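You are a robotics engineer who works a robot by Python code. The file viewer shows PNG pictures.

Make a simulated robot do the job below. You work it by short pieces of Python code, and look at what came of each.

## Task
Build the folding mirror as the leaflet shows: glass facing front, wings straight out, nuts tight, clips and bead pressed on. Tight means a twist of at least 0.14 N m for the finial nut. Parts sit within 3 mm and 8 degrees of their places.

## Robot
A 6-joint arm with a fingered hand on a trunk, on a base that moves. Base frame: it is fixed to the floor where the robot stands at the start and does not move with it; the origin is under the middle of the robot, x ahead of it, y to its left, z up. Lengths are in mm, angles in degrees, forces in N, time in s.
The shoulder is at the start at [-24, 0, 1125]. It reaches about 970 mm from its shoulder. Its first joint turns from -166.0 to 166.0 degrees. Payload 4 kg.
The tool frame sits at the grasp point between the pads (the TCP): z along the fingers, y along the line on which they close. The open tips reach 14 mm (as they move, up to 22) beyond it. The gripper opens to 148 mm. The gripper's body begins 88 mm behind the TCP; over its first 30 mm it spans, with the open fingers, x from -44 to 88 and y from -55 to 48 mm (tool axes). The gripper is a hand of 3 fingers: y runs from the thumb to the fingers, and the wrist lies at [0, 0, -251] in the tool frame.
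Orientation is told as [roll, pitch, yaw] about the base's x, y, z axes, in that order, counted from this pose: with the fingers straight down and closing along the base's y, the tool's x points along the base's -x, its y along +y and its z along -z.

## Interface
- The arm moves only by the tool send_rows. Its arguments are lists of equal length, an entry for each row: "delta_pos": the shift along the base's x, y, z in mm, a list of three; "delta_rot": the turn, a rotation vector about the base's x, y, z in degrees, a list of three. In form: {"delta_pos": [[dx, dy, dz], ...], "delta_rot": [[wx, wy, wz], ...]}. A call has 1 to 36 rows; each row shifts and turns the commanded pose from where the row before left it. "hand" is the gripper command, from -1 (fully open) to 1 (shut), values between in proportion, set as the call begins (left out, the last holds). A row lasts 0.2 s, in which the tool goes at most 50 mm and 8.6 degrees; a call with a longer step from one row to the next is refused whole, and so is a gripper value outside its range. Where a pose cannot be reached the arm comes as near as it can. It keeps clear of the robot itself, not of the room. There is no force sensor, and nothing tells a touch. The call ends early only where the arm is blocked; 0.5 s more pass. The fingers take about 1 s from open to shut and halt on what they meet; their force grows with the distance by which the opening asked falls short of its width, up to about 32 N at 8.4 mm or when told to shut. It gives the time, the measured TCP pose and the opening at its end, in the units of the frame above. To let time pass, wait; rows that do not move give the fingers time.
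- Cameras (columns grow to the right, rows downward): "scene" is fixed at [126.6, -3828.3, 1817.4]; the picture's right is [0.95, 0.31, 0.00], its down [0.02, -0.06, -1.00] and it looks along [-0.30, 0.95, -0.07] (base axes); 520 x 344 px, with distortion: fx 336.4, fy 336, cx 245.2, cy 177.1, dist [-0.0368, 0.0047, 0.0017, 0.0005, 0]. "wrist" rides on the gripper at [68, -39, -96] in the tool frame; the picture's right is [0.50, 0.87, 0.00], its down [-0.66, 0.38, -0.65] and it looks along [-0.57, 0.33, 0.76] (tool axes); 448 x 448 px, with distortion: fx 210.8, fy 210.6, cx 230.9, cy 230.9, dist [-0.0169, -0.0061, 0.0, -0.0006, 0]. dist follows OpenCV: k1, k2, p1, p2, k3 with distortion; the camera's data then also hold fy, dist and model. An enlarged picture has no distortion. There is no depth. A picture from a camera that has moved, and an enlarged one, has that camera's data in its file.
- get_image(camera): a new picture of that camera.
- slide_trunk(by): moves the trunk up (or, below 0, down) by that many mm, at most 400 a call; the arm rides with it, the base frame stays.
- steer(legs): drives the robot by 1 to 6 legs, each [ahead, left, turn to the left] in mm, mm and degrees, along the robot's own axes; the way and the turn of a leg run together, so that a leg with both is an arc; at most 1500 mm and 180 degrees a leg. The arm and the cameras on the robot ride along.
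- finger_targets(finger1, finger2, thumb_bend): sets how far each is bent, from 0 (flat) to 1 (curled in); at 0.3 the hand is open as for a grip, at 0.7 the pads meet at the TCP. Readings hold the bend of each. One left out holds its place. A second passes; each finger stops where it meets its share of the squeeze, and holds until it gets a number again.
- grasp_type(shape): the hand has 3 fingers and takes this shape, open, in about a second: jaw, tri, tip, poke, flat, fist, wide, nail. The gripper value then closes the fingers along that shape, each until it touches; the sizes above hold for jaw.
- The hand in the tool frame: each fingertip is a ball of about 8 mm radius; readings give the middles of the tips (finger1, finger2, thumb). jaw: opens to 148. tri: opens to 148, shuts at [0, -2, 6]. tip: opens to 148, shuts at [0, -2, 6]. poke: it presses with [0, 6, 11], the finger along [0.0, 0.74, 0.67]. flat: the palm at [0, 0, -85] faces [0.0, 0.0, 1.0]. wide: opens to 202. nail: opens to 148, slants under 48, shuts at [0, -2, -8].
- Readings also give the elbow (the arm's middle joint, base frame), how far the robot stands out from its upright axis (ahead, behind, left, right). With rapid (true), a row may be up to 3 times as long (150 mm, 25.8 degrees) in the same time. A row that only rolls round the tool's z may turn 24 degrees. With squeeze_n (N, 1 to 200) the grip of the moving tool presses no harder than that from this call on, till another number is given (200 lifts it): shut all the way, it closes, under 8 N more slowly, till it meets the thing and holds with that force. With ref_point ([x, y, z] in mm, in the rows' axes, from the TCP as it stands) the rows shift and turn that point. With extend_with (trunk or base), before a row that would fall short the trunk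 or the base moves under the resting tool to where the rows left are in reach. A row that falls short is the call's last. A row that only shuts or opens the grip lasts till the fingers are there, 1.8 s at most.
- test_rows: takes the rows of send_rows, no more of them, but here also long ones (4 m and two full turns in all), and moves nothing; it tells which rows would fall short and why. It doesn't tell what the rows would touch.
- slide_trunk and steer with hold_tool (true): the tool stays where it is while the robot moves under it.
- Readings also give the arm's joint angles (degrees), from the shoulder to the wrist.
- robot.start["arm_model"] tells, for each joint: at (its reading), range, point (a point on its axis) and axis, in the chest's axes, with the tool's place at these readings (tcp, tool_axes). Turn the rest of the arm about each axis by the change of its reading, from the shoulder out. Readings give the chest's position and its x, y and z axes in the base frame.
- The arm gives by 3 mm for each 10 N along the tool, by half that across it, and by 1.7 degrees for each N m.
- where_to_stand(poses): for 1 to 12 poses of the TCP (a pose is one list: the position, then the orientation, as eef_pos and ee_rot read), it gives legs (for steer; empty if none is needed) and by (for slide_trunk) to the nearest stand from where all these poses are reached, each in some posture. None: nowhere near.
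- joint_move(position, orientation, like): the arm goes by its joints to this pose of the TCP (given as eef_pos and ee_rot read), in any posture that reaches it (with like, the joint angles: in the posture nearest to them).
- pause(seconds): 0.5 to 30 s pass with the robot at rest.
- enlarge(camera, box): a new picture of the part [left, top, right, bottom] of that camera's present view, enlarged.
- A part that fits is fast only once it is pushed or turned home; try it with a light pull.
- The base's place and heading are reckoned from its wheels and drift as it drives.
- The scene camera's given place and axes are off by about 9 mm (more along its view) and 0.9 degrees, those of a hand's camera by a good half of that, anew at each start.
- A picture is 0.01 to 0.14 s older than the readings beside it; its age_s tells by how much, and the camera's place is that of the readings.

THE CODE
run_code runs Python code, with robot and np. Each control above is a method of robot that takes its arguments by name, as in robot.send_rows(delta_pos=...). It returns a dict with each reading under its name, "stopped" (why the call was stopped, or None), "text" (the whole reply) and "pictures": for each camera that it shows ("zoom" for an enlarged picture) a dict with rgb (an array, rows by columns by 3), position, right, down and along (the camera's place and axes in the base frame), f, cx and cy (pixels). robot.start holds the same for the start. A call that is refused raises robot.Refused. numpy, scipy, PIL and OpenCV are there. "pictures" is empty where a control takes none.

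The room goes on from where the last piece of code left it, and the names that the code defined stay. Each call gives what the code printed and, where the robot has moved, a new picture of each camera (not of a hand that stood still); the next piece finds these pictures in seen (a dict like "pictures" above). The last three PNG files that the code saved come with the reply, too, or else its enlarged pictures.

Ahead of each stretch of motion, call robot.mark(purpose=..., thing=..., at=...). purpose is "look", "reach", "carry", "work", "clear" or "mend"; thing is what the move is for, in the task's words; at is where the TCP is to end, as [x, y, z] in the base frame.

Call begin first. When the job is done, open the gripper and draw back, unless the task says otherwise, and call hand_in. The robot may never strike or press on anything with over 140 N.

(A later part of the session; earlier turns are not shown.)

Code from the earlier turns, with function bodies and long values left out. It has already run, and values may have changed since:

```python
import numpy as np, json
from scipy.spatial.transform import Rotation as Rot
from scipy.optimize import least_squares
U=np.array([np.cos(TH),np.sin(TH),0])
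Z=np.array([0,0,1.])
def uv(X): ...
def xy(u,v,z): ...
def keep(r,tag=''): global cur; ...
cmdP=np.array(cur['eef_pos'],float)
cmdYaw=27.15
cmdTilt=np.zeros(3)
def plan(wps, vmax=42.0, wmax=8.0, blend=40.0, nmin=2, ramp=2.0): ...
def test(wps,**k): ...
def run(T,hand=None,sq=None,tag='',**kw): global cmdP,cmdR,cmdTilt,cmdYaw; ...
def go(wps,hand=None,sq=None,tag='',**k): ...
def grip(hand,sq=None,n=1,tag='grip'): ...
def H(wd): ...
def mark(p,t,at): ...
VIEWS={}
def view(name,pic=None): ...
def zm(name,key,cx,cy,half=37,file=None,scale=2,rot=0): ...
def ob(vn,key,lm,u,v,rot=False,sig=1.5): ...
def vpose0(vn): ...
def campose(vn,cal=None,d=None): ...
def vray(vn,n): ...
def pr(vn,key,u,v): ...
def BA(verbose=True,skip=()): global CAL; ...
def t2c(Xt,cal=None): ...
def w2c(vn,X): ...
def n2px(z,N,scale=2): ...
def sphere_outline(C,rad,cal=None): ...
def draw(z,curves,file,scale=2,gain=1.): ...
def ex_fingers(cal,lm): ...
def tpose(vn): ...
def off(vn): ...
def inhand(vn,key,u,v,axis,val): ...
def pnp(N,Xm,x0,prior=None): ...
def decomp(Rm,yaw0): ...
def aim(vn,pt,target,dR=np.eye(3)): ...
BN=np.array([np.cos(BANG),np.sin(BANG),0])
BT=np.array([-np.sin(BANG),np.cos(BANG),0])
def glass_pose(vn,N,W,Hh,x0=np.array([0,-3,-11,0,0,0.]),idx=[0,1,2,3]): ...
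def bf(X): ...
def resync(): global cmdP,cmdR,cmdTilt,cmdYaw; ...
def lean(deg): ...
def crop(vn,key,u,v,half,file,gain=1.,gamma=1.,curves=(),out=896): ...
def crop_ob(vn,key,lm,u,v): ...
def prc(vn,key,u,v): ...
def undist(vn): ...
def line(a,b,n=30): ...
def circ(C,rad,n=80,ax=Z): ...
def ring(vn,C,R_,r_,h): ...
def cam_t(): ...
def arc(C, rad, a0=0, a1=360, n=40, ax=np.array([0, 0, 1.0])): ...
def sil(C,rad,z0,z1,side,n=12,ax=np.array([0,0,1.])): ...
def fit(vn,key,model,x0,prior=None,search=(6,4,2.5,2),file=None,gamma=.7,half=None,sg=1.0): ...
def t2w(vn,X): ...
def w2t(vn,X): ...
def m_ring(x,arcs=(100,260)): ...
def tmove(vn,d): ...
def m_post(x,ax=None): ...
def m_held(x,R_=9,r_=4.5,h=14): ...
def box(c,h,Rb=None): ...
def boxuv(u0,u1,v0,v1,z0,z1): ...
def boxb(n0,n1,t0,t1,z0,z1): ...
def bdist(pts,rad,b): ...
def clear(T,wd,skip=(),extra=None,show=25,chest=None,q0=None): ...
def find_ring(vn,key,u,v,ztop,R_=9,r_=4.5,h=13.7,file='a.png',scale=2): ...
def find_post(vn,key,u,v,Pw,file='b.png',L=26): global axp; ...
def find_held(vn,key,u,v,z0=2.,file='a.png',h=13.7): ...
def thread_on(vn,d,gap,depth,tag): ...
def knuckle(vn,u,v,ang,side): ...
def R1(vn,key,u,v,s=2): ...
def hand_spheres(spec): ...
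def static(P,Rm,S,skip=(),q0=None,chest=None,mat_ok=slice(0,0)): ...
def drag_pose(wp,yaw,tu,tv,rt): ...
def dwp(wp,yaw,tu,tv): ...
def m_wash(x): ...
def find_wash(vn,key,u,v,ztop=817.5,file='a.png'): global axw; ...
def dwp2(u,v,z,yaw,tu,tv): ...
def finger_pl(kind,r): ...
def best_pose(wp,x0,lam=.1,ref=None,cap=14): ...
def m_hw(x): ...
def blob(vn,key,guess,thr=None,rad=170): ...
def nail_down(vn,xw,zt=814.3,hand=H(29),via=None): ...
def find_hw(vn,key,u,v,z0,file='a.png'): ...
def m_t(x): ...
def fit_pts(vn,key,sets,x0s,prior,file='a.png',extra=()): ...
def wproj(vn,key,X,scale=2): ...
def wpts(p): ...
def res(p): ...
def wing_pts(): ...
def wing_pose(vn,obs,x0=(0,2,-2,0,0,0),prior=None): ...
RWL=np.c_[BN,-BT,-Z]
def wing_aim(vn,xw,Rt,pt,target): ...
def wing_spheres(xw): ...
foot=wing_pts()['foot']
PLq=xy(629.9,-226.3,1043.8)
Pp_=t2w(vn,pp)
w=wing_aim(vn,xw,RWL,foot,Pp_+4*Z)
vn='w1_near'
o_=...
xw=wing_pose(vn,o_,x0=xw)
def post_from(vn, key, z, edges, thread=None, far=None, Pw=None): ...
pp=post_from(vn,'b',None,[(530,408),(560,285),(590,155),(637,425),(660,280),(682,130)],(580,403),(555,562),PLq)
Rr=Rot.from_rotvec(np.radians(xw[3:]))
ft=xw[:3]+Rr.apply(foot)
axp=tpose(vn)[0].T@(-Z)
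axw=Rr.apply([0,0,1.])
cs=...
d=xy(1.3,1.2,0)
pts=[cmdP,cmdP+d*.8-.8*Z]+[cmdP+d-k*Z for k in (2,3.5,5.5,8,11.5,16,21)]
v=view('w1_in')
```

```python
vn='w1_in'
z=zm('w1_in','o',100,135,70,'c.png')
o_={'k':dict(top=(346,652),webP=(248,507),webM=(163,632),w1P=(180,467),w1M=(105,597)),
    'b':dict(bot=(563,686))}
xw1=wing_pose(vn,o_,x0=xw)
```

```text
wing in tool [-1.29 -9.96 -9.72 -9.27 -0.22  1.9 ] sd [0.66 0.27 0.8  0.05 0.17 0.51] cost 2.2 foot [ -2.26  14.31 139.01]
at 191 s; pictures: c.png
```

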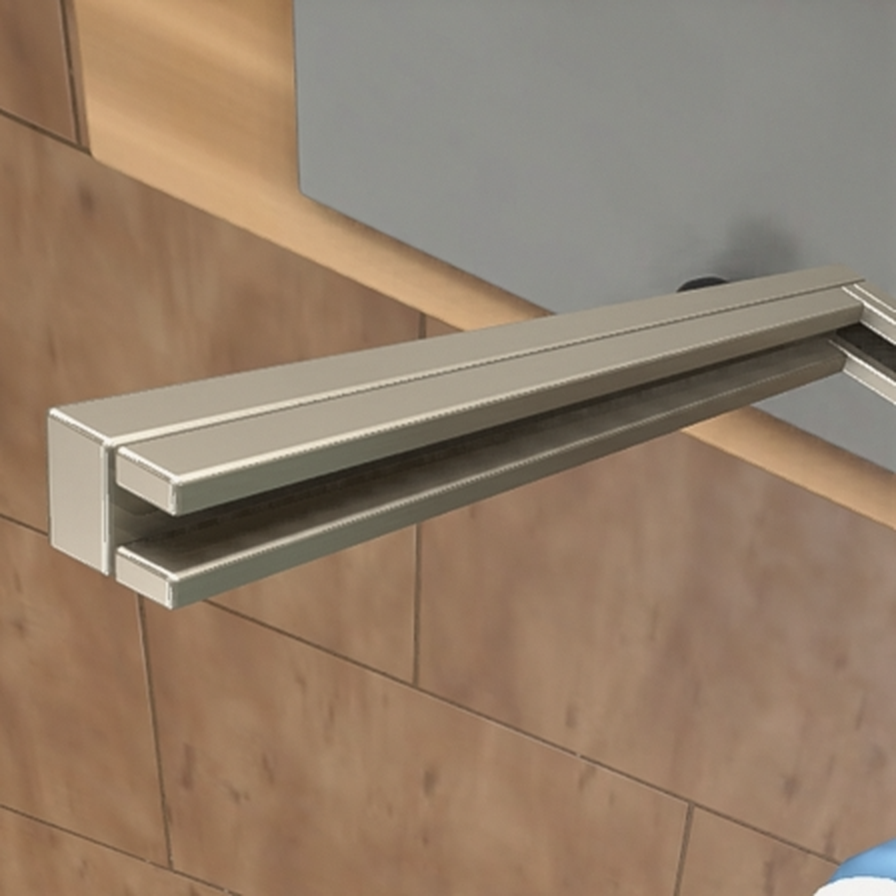

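```python
o_['o']=dict(olP=(180,479),olM=(171,610),obP=(50,406),obM=(49,545),oP=(862,304),oM=(844,356),ob0P=(838,265))
xw1=wing_pose(vn,o_,x0=xw1)
pp=post_from(vn,'b',None,[(561,464),(595,320),(630,180),(668,485),(692,340),(718,180)],None,None,xy(629.6,-227,1043.8))
Rr=Rot.from_rotvec(np.radians(xw1[3:]));ft=xw1[:3]+Rr.apply(foot)
print('post',pp,uv(t2w(vn,pp)),'foot',ft,uv(t2w(vn,ft)),'top',uv(t2w(vn,xw1[:3])))
Rwing=tpose(vn)[0]@Rr.as_matrix();print('rot err',uv(np.degrees(Rot.from_matrix(Rwing@RWL.T).as_rotvec())))
for t in cur['fingertips']: print('tip in wing frame',Rr.inv().apply(np.array(t)-xw1[:3]))
axp=tpose(vn)[0].T@(-Z);axw=Rr.apply([0,0,1.])
cs=[(t2c(c),'lime') for c in [arc(pp+1.1*axp,4,0,360,40,axp),arc(pp,2.9,0,360,40,axp),arc(pp+11.8*axp,4,-90,90,20,axp),sil(pp,4,1,190,1,10,axp),sil(pp,4,1,190,-1,10,axp),arc(pp+190.3*axp,9,0,360,40,axp),arc(pp+190.3*axp,4.5,0,360,40,axp)]]
cs+=[(t2c(c),'red') for c in [arc(ft-.4*axw,9,-90,90,40,axw),arc(ft-.4*axw,4.5,0,360,40,axw),arc(ft-15.6*axw,9,0,360,40,axw),arc(ft-15.6*axw,4.5,0,360,40,axw)]]
crop(vn,'b',570,620,200,'a.png',curves=cs,gamma=.5);crop(vn,'b',570,620,200,'b.png',gamma=.45);crop(vn,'b',448,448,448,'c.png',curves=cs,gamma=.6);
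```

```text
wing in tool [ -0.22 -10.3  -10.88  -9.29  -0.6    0.72] sd [0.17 0.1  0.15 0.05 0.07 0.09] cost 15.0 foot [ -1.94  14.02 137.83]
post resid [ 0.84 -0.41 -0.67  0.24  0.08 -0.32  0.21  0.24]
post [ -3.6   14.26 136.22] [ 630.15 -227.77 1043.8 ] foot [ -1.94  14.02 137.83] [ 631.87 -227.52 1042.26] top [ 631.77 -222.66 1192.88]
rot err [-1.85 -0.03  0.34]
tip in wing frame [ 5.8  11.61 20.88]
tip in wing frame [-7.11 10.84 21.08]
tip in wing frame [  0.24 -20.15  13.51]
at 191 s; pictures: a.png, b.png, c.png
```

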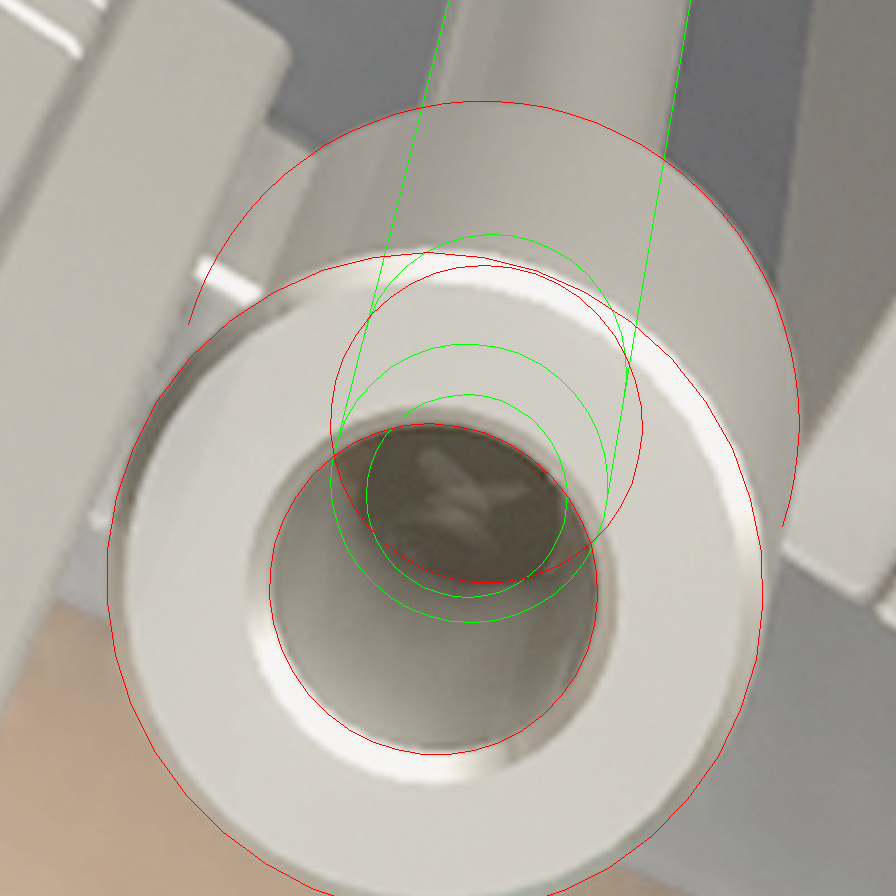

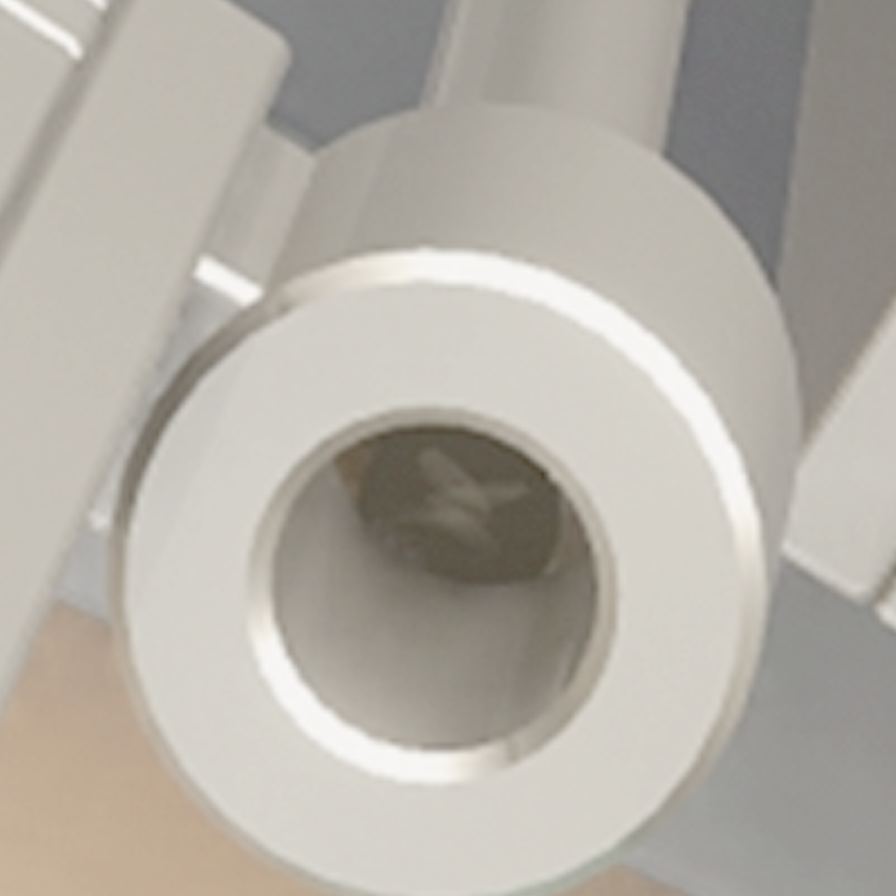

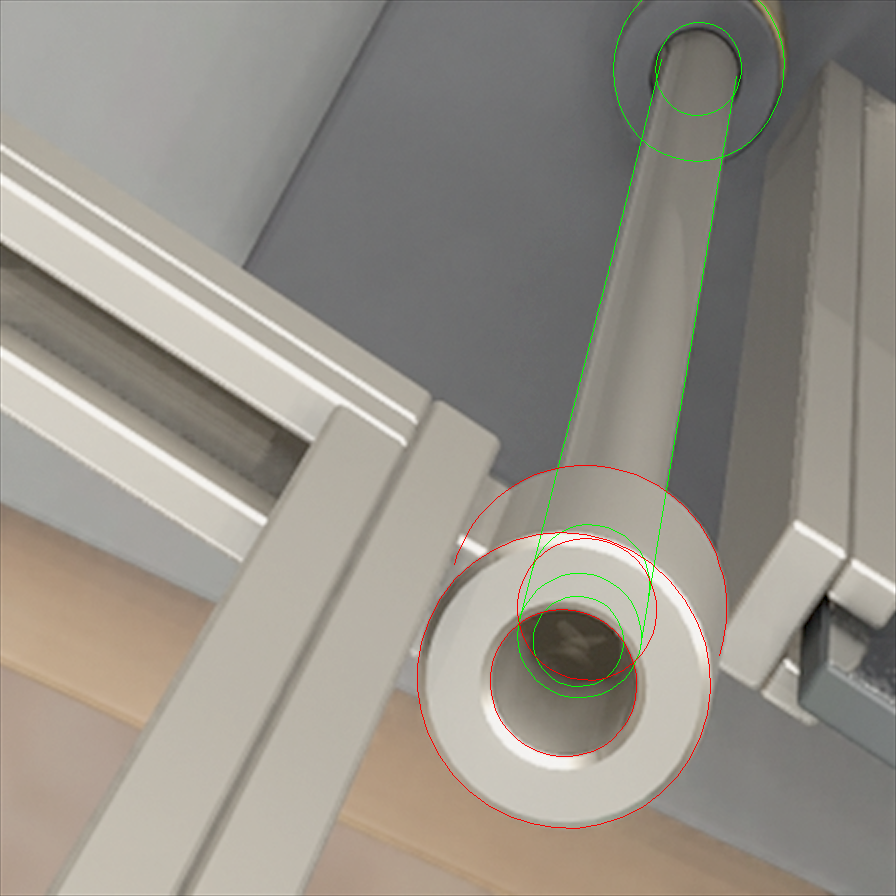

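```python
mark('mend','wing frame',cmdP+15*Z)
go([(cmdP+15*Z-1.0*U,None)],vmax=5,tag='w1_up');print(cur['fingertips'],cur['bend'])
v=view('w1_up');v['sp']=(1.5,.2)
z=zm('w1_up','k',226,215,50,'a.png');z=zm('w1_up','b',232,150,25,'b.png');z=zm('w1_up','o',100,135,70,'c.png')
```

```text
w1_up t 192.1 pos [666.3, 81.4, 1189.5] uv [ 630.63 -229.97 1189.5 ] rot [-6.8, 0.8, -159.7] w 12.8 j [-39.6, -12.3, 0.0, 112.9, -0.7, 68.1, 136.1] stop None
   err(meas-cmd) uv [ 1.72 -0.05 -1.45] rot [-0.02 -0.38 -0.08] chest [488.6, -260.9, 1129.4]
[[5.9, 2.1, 7.9], [-7.9, 1.8, 7.5], [0.1, -26.2, 5.7]] [0.7, 0.69, 0.6]
at 192 s; pictures: scene, wrist, a.png, b.png, c.png
```

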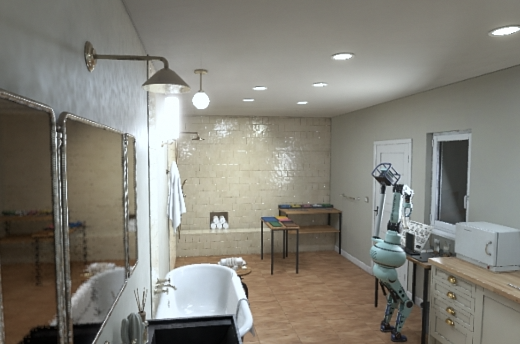

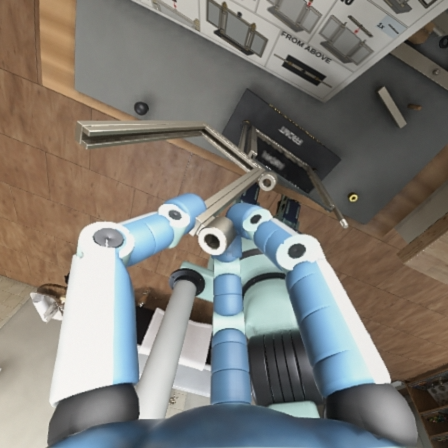

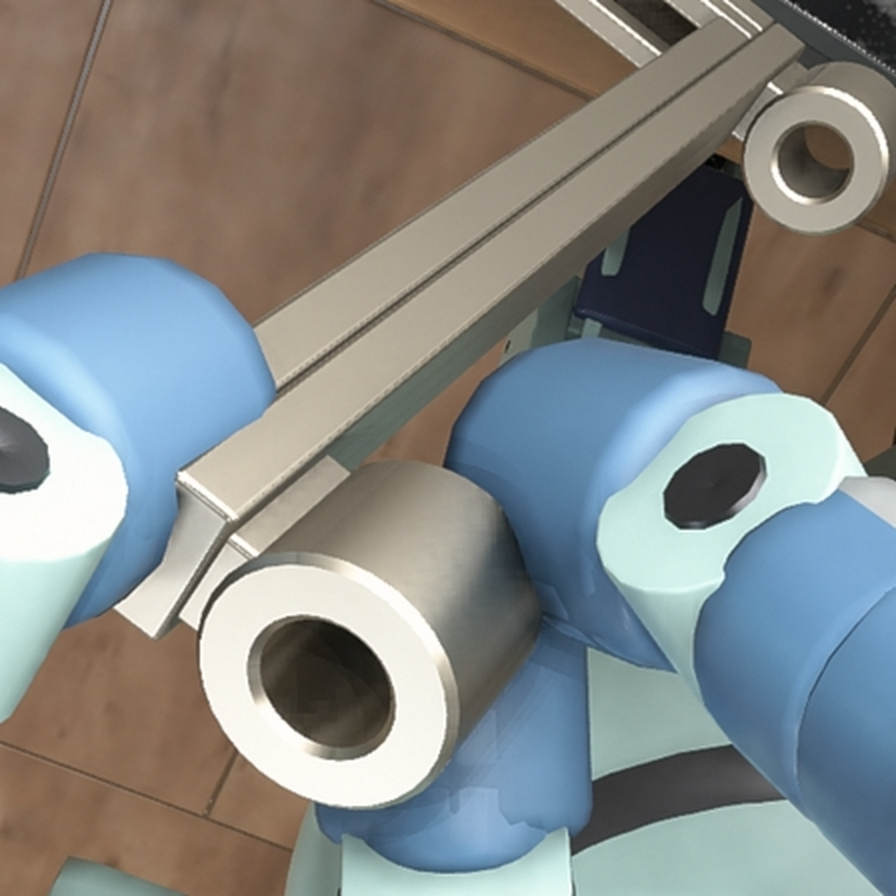

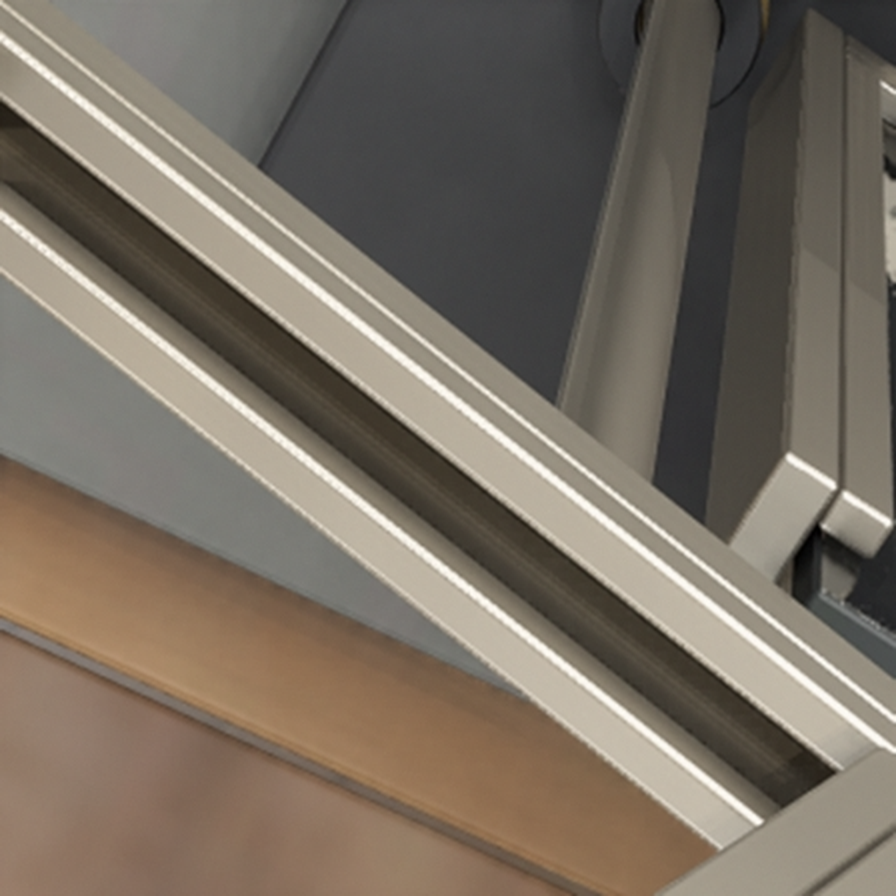

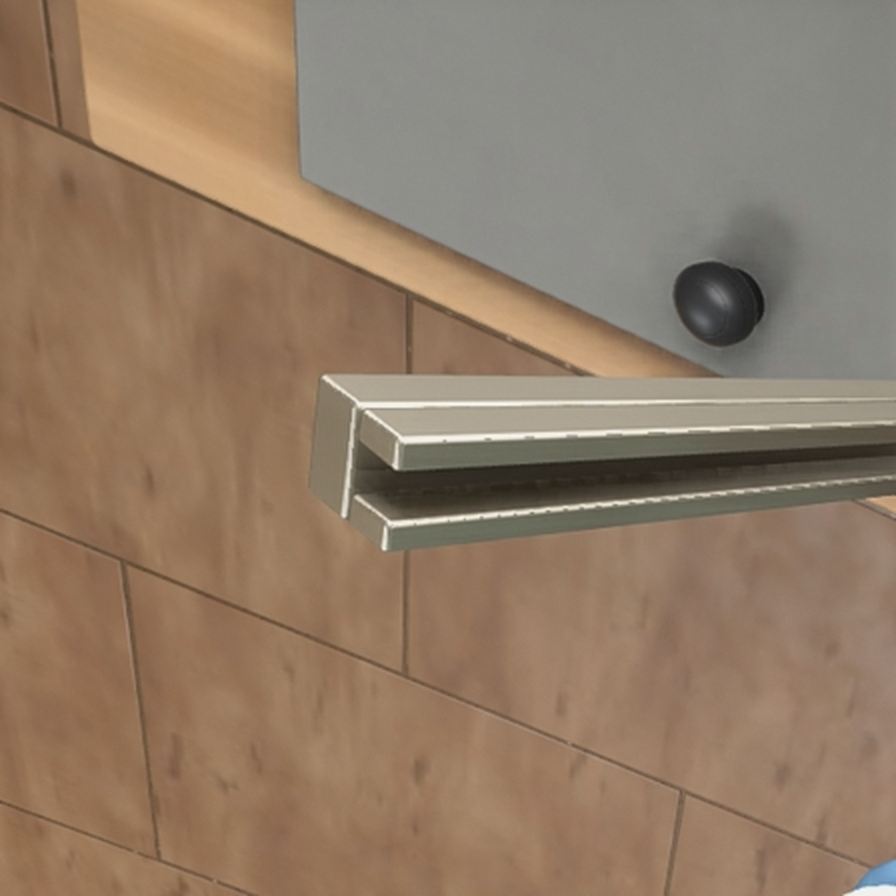

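```python
vn='w1_up'
z=zm('w1_up','b2',262,178,25,'a.png');z=zm('w1_up','o2',205,135,25,'b.png')
o_={'k':dict(top=(326,688),webP=(236,523),webM=(158,639),w1P=(178,473),bot=(815,161)),
    'o':dict(olP=(402,437),olM=(384,551),obP=(323,374),obM=(308,487))}
xw2=wing_pose(vn,o_,x0=[0,-10,-10,-25,0,0])
Rr=Rot.from_rotvec(np.radians(xw2[3:]));ft=xw2[:3]+Rr.apply(foot)
print('foot',ft,uv(t2w(vn,ft)),'top',uv(t2w(vn,xw2[:3])))
print('post top in wing frame',Rr.inv().apply(w2t(vn,xy(629.8,-227.3,1043.8))-xw2[:3]))
Rwing=tpose(vn)[0]@Rr.as_matrix();print('rot err',uv(np.degrees(Rot.from_matrix(Rwing@RWL.T).as_rotvec())))
for t in cur['fingertips']: print('tip in wing frame',Rr.inv().apply(np.array(t)-xw2[:3]))
print(uv(t2w(vn,xw2[:3]+Rr.apply([0,-100,150.7]))))
```

```text
wing in tool [ -0.45 -11.49 -14.69 -25.19   0.41   1.35] sd [0.17 0.08 0.17 0.06 0.09 0.12] cost 4.9 foot [ -0.17  52.67 121.67]
foot [ -0.17  52.67 121.67] [ 627.66 -267.9  1062.86] top [ 630.96 -220.38 1205.83]
post top in wing frame [ -3.96 -44.42 155.93]
rot err [-18.38   1.2   -0.44]
tip in wing frame [ 6.37  2.52 26.23]
tip in wing frame [-7.43  2.76 25.72]
tip in wing frame [ -0.01 -22.    12.18]
[ 641.57 -174.02 1031.34]
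at 192 s; pictures: a.png, b.png
```

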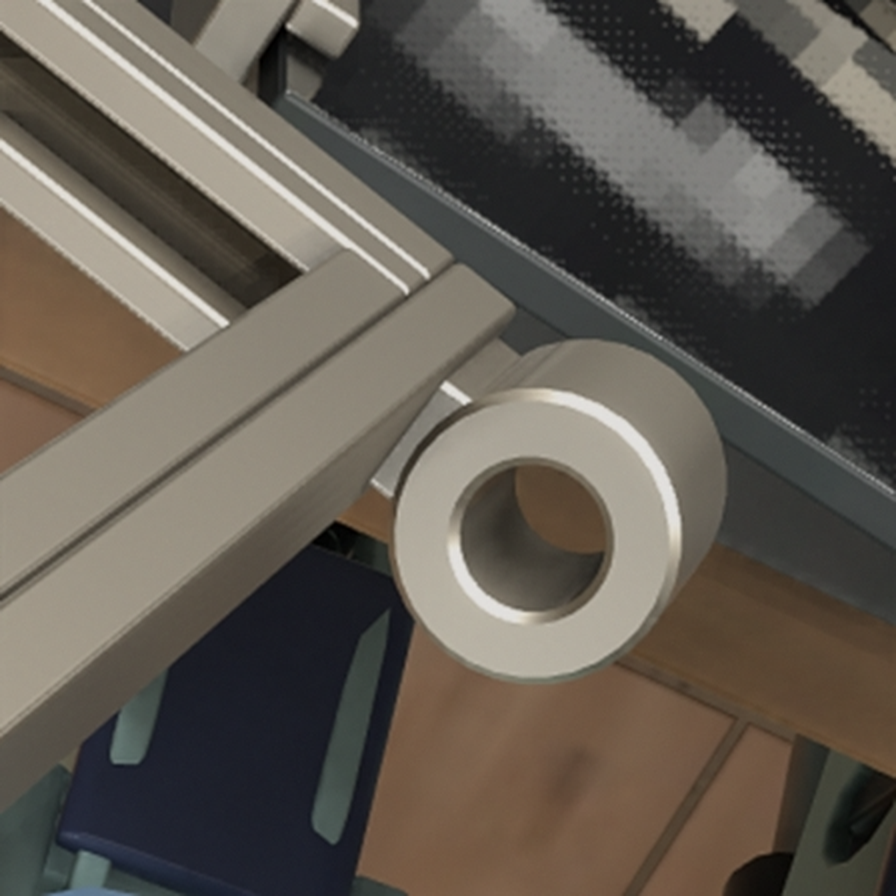

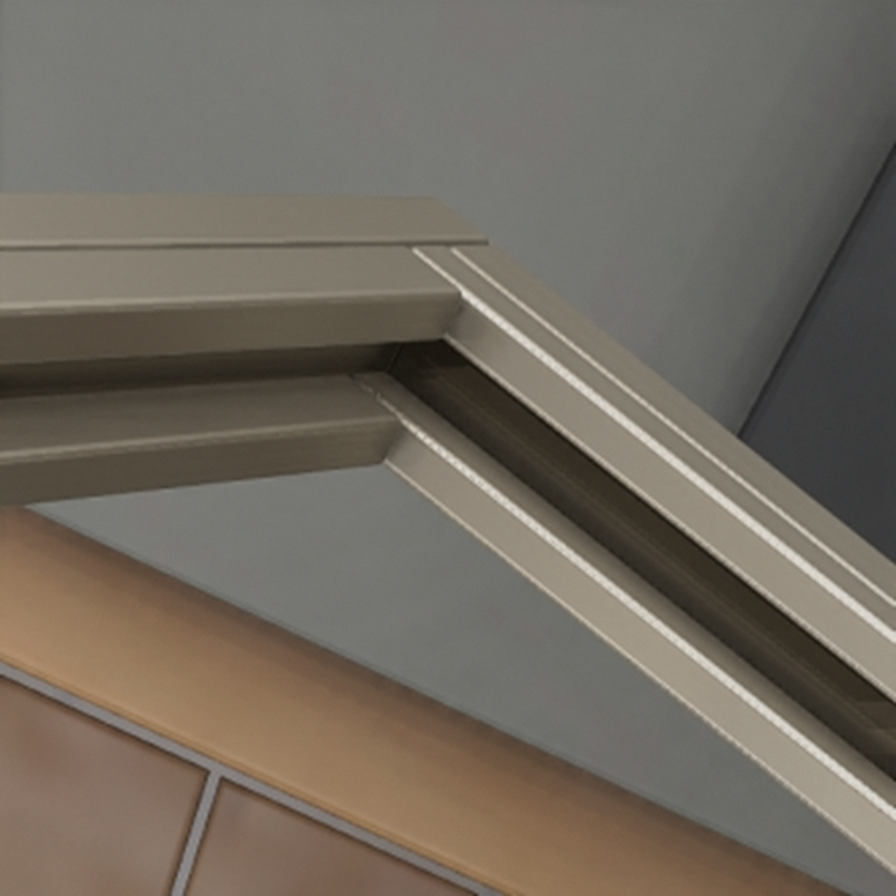

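```python
vn='w1_up'
corner=np.array([0,-100.1,150.7])
def Rtilt(deg,Rt=RWL): return Rot.from_rotvec(np.radians(deg)*BN).as_matrix()@Rt
Rwing=tpose(vn)[0]@Rot.from_rotvec(np.radians(xw2[3:])).as_matrix()
a0=np.degrees(Rot.from_matrix(Rwing@RWL.T).as_rotvec())@BN;print(a0)
Cm=xy(680,-12,814)
w=wing_aim(vn,xw2,Rtilt(a0),corner,Cm+8*Z);print(uv(w[0]),w[1:])
m0=(cmdP+xy(3,25,8),cmdYaw,cmdTilt);m1=(np.r_[w[0][:2],cmdP[2]+2],w[1],w[2])
wps=[m0,m1,w];T=plan(wps,vmax=18,blend=50,ramp=4);clear(T,14,skip=['wing1'],extra=wing_spheres(xw2),show=50);test(wps,vmax=18,blend=50,ramp=4)
we=wing_aim(vn,xw2,RWL,corner,Cm);print(uv(we[0]),we[1:])
clear(np.array([np.r_[w[0],w[1],w[2]],np.r_[we[0],we[1],we[2]]]),40,skip=['wing1'],show=50)
```

```text
-18.37915341544551
[671.22 -68.52 981.67] (np.float64(-159.44011142318644), array([6.22, 3.28, 0.  ]))
clearance {'postL': (5.4, 0.0, 'held'), 'glass': (33.4, 0.0, 'held'), 'leaflet': (42.2, 25.0, 'held'), 'frame': (42.4, 0.0, 'held'), 'foot': (46.8, 25.0, 'held')} rows 25 | q min [-51. -12.   0.  91.  -2.  41. 136.] max [-40.  22.   0. 113.  -0.  71. 148.]
25 rows: every row is in reach
fingertips at the last pose, as now bent (base frame): [[637.0, 245.0, 973.0], [623.0, 241.0, 973.0], [622.0, 269.0, 978.0]]
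[ 664.87 -115.2   947.57] (np.float64(-159.26949713485405), array([23.56,  9.37,  0.  ]))
clearance {'postL': (22.5, 1.0, 'body'), 'frame': (44.1, 1.0, 'body'), 'glass': (47.0, 1.0, 'body')} rows 1 | q min [-49.  17.   0. 106.  -1.  18.  88.] max [-38.  22.   0. 127.  49.  41. 146.]
at 192 s; pictures: scene, wrist
```

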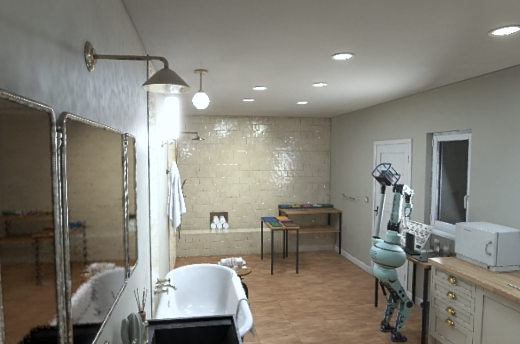

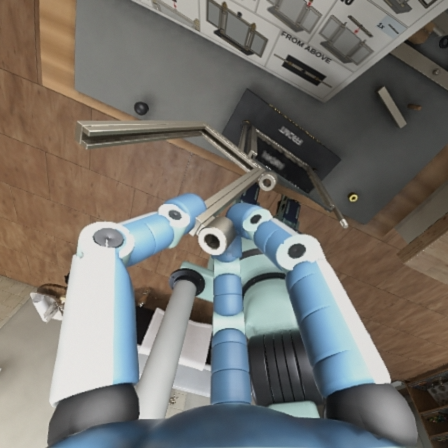

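```python
mark('mend','wing frame',w[0])
run(T,tag='w1_mat');print(cur['fingertips'],cur['bend'])
v=view('w1_mat');v['sp']=(1.5,.2)
z=zm('w1_mat','k',226,215,50,'a.png');z=zm('w1_mat','o2',205,135,25,'b.png');z=zm('w1_mat','o',100,135,70,'c.png')
```

```text
w1_mat t 197.4 pos [630.6, 243.9, 980.4] uv [672.6  -68.97 980.4 ] rot [-7.1, -0.8, -159.7] w 12.5 j [-48.5, 22.1, 0.0, 106.5, -1.4, 40.9, 145.9] stop None
   err(meas-cmd) uv [ 1.37 -0.45 -1.27] rot [ 0.14 -0.03 -0.32] chest [488.6, -260.9, 1129.4]
[[4.7, 1.0, 8.5], [-8.2, -0.5, 7.5], [0.4, -26.1, 4.6]] [0.7, 0.69, 0.6]
at 197 s; pictures: scene, wrist, a.png, b.png, c.png
```

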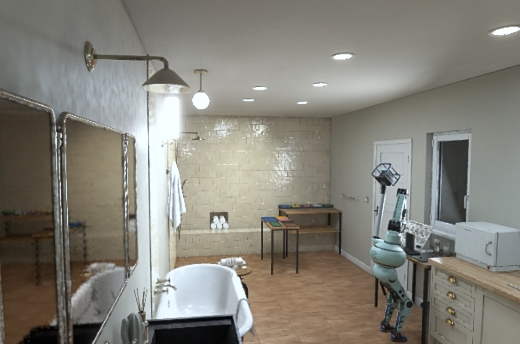

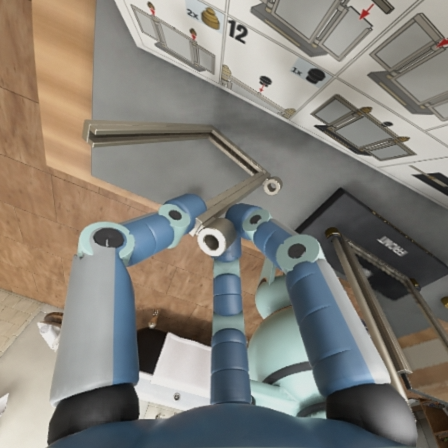

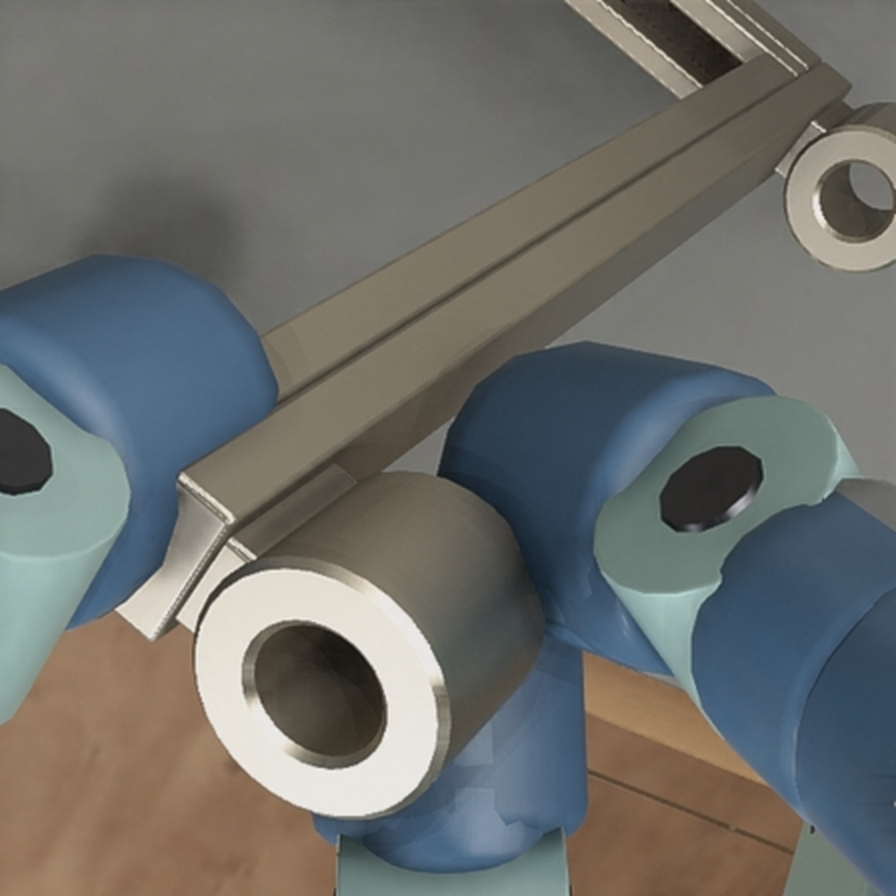

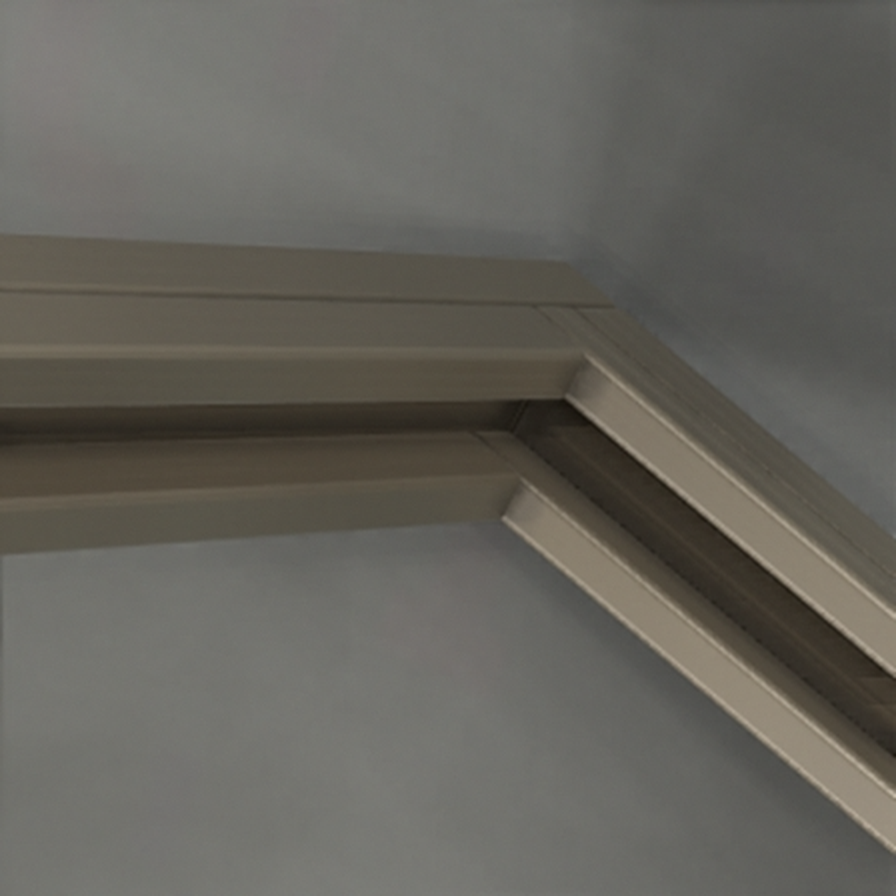

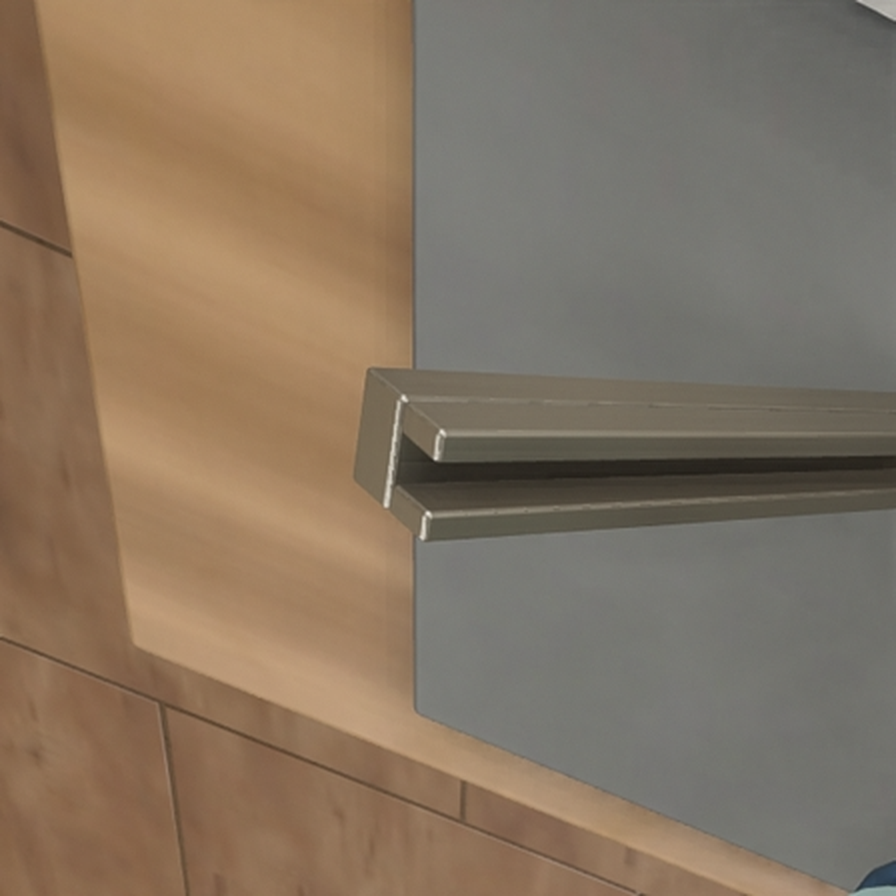

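```python
vn='w1_mat'
o_={'k':dict(top=(316,696),webP=(234,523),webM=(156,641),w1P=(179,473),bot=(855,201)),
    'o':dict(olP=(444,432),olM=(422,542),obP=(370,367),obM=(352,477)),'o2':dict(ob0P=(567,261),oP=(588,355),oM=(502,517))}
xw2=wing_pose(vn,o_,x0=xw2)
Rr=Rot.from_rotvec(np.radians(xw2[3:]))
Rwing=tpose(vn)[0]@Rr.as_matrix();rv=np.degrees(Rot.from_matrix(Rwing@RWL.T).as_rotvec());a0=rv@BN;print('rot err',uv(rv),a0)
for t in cur['fingertips']: print('tip in wing frame',Rr.inv().apply(np.array(t)-xw2[:3]))
Cn=t2w(vn,xw2[:3]+Rr.apply(corner));print('corner',uv(Cn), 'normal z',Rwing[2,0])
Cm=np.r_[Cn[:2],813.5]
wps=[wing_aim(vn,xw2,Rtilt(a),corner,Cm) for a in np.linspace(a0,0,5)]
T=plan(wps,vmax=8,wmax=2.2,blend=4,ramp=2);clear(T,40,skip=['wing1'],show=50);test(wps,vmax=8,wmax=2.2,blend=4);print([uv(w[0]) for w in wps],wps[-1][1:])
```

```text
wing in tool [ -0.79 -11.92 -15.28 -28.17   0.45   1.89] sd [0.16 0.08 0.17 0.05 0.06 0.09] cost 8.8 foot [ -0.86  59.24 117.57]
rot err [-20.88   3.07  -0.7 ] -21.100521909273013
tip in wing frame [ 5.5  -0.03 27.05]
tip in wing frame [-7.42 -0.44 25.47]
tip in wing frame [  0.46 -21.92  10.82]
corner [679.45 -20.28 820.84] normal z -0.0017179433451285611
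clearance {'postL': (11.5, 13.0, 'body'), 'frame': (32.2, 13.0, 'body'), 'glass': (35.2, 13.0, 'body')} rows 13 | q min [-49.  16.   0. 106.  -1.  19.  71.] max [-35.  22.   0. 130.  63.  41. 146.]
13 rows: every row is in reach
fingertips at the last pose, as now bent (base frame): [[653.0, 197.0, 938.0], [640.0, 193.0, 938.0], [640.0, 215.0, 953.0]]
[array([671.57, -68.56, 974.33]), array([669.62, -82.93, 969.14]), array([667.73, -96.77, 962.65]), array([ 665.94, -109.95,  954.89]), array([ 664.25, -122.38,  945.94])] (np.float64(-158.5095873360948), array([26.12, 10.26,  0.  ]))
at 197 s; pictures: scene, wrist
```

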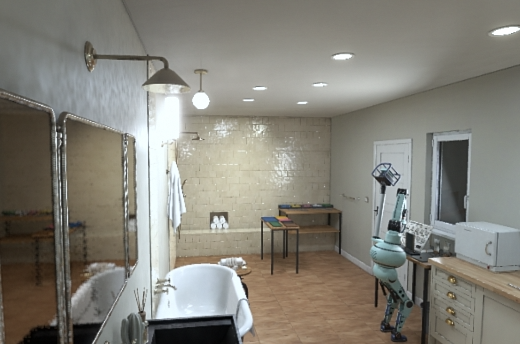

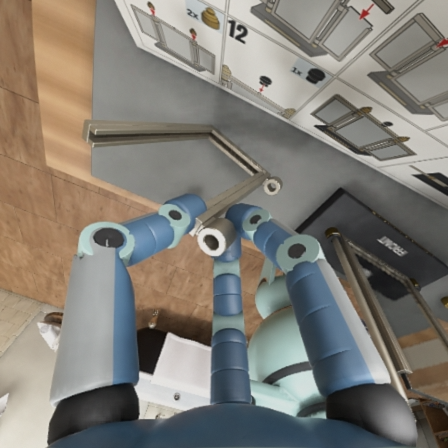

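```python
Cm=np.r_[(Cn+18*BT)[:2],813.5]
wps=[wing_aim(vn,xw2,Rtilt(a0),corner,Cm+5*Z)]+[wing_aim(vn,xw2,Rtilt(a),corner,Cm) for a in np.linspace(a0,0,5)]
T=plan(wps,vmax=8,wmax=2.2,blend=3,ramp=2);clear(T,40,skip=['wing1'],show=50)
mark('mend','wing frame',wps[-1][0])
run(T,tag='w1_set');print(cur['fingertips'],cur['bend'])
v=view('w1_set');v['sp']=(1.5,.2)
z=zm('w1_set','k',236,215,55,'a.png');z=zm('w1_set','o2',205,135,25,'b.png');z=zm('w1_set','o',100,135,70,'c.png')
```

```text
clearance {'postL': (28.8, 15.0, 'body'), 'frame': (48.7, 15.0, 'body')} rows 15 | q min [-50.  18.   0. 104.  -2.  18.  76.] max [-37.  24.   0. 127.  60.  42. 146.]
w1_set t 200.7 pos [643.5, 208.8, 946.2] uv [ 668.16 -106.1   946.2 ] rot [-27.9, 0.1, -158.6] w 12.4 j [-37.5, 18.0, 0.0, 127.1, 59.6, 18.1, 76.7] stop None
   err(meas-cmd) uv [ 1.48 -1.56  0.26] rot [-0.12 -0.13 -0.08] chest [488.6, -261.1, 1129.4]
[[4.8, 2.4, 8.3], [-7.5, 0.5, 8.3], [0.4, -26.1, 4.6]] [0.7, 0.69, 0.6]
at 201 s; pictures: scene, wrist, a.png, b.png, c.png
```

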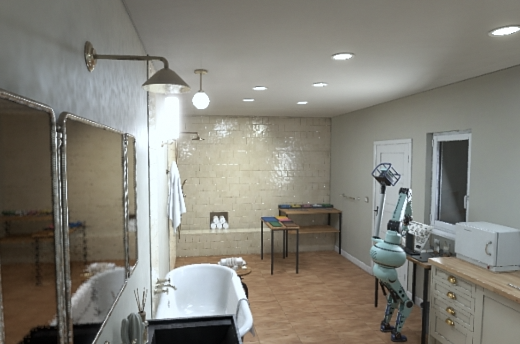

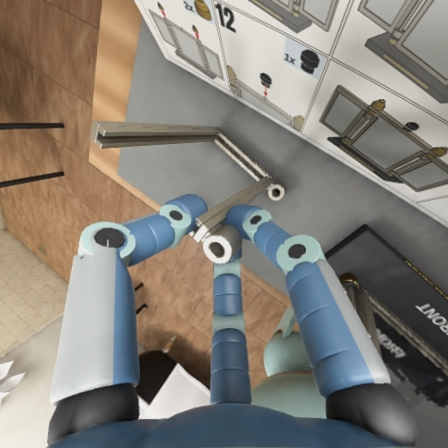

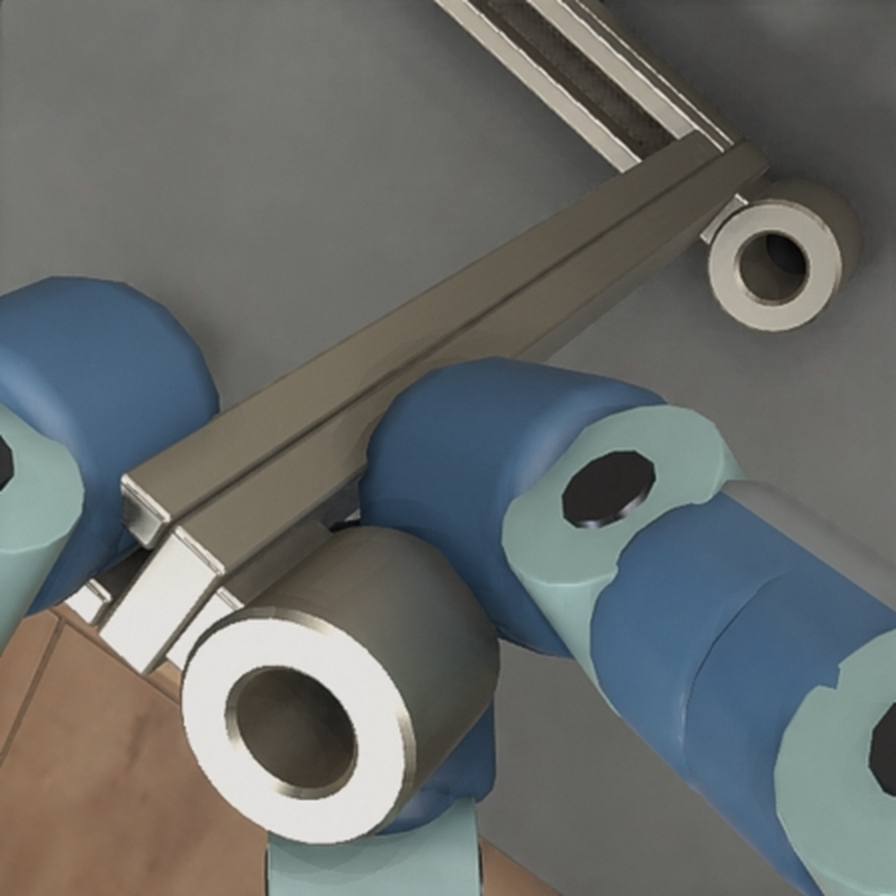

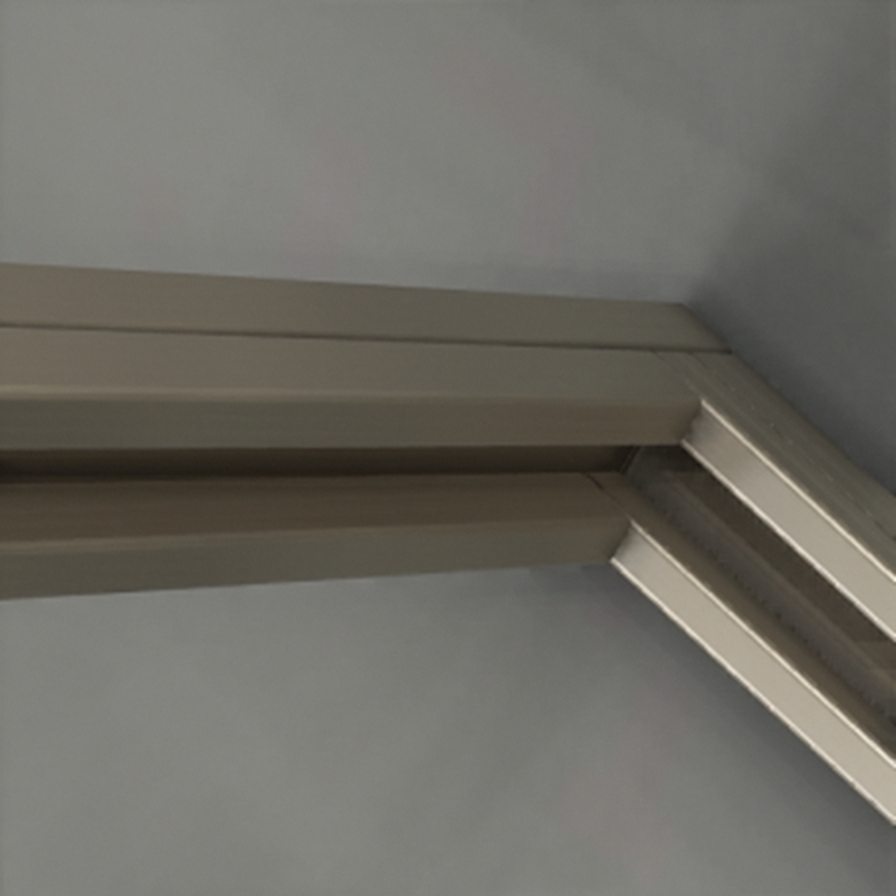

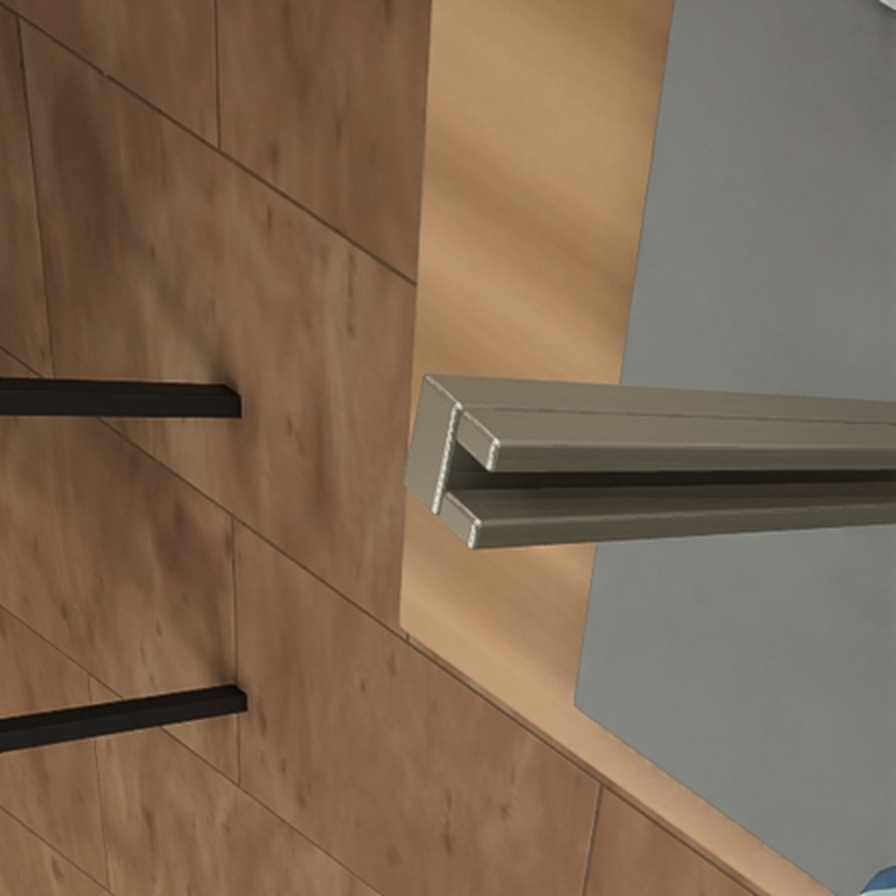

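```python
vn='w1_set'
o_={'k':dict(top=(291,733),webP=(224,573),webM=(145,675),w1P=(174,525),lipP=(122,475),bot=(773,267)),
    'o':dict(olP=(500,442),olM=(470,550),obP=(427,374),obM=(403,482)),'o2':dict(ob0P=(682,304),oP=(704,400),oM=(611,559))}
xw2=wing_pose(vn,o_,x0=xw2)
Rr=Rot.from_rotvec(np.radians(xw2[3:]))
Rwing=tpose(vn)[0]@Rr.as_matrix();rv=np.degrees(Rot.from_matrix(Rwing@RWL.T).as_rotvec());print('rot err',uv(rv))
for t in cur['fingertips']: print('tip in wing frame',Rr.inv().apply(np.array(t)-xw2[:3]))
print('corner',uv(t2w(vn,xw2[:3]+Rr.apply(corner))),'foot',uv(t2w(vn,xw2[:3]+Rr.apply(foot))),'top',uv(t2w(vn,xw2[:3])))
```

```text
wing in tool [ -1.57  -7.91 -18.32 -29.21   0.82   3.9 ] sd [0.18 0.09 0.18 0.05 0.07 0.1 ] cost 9.2 foot [ -2.06  65.65 113.2 ]
rot err [-1.27  0.16 -1.77]
tip in wing frame [ 6.17 -4.43 28.25]
tip in wing frame [-6.22 -5.24 27.36]
tip in wing frame [  0.14 -27.14  11.12]
corner [681.77 -11.23 813.1 ] foot [ 665.21 -109.93  815.34] top [ 665.68 -106.59  966.01]
at 201 s; pictures: none, as the robot has not moved
```

```python
mark('mend','wing frame',cmdP)
grip(H(52),n=3,tag='w1_rel');print(cur['fingertips'])
v=view('w1_rel');v['sp']=(1.5,.2)
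z=zm('w1_rel','k',236,215,55,'a.png');z=zm('w1_rel','o2',205,135,25,'b.png');z=zm('w1_rel','o',100,135,70,'c.png')
```

```text
w1_rel t 201.9 pos [643.2, 209.1, 946.6] uv [ 668.02 -105.7   946.6 ] rot [-27.9, 0.1, -158.6] w 52.1 j [-37.5, 18.0, 0.0, 127.1, 59.5, 18.1, 76.8] stop None
   err(meas-cmd) uv [ 1.35 -1.16  0.66] rot [-0.12 -0.13 -0.08] chest [488.5, -261.0, 1129.4]
[[30.6, 16.8, 7.1], [-29.6, 16.1, 6.1], [-0.6, -34.3, 6.0]]
at 202 s; pictures: scene, wrist, a.png, b.png, c.png
```

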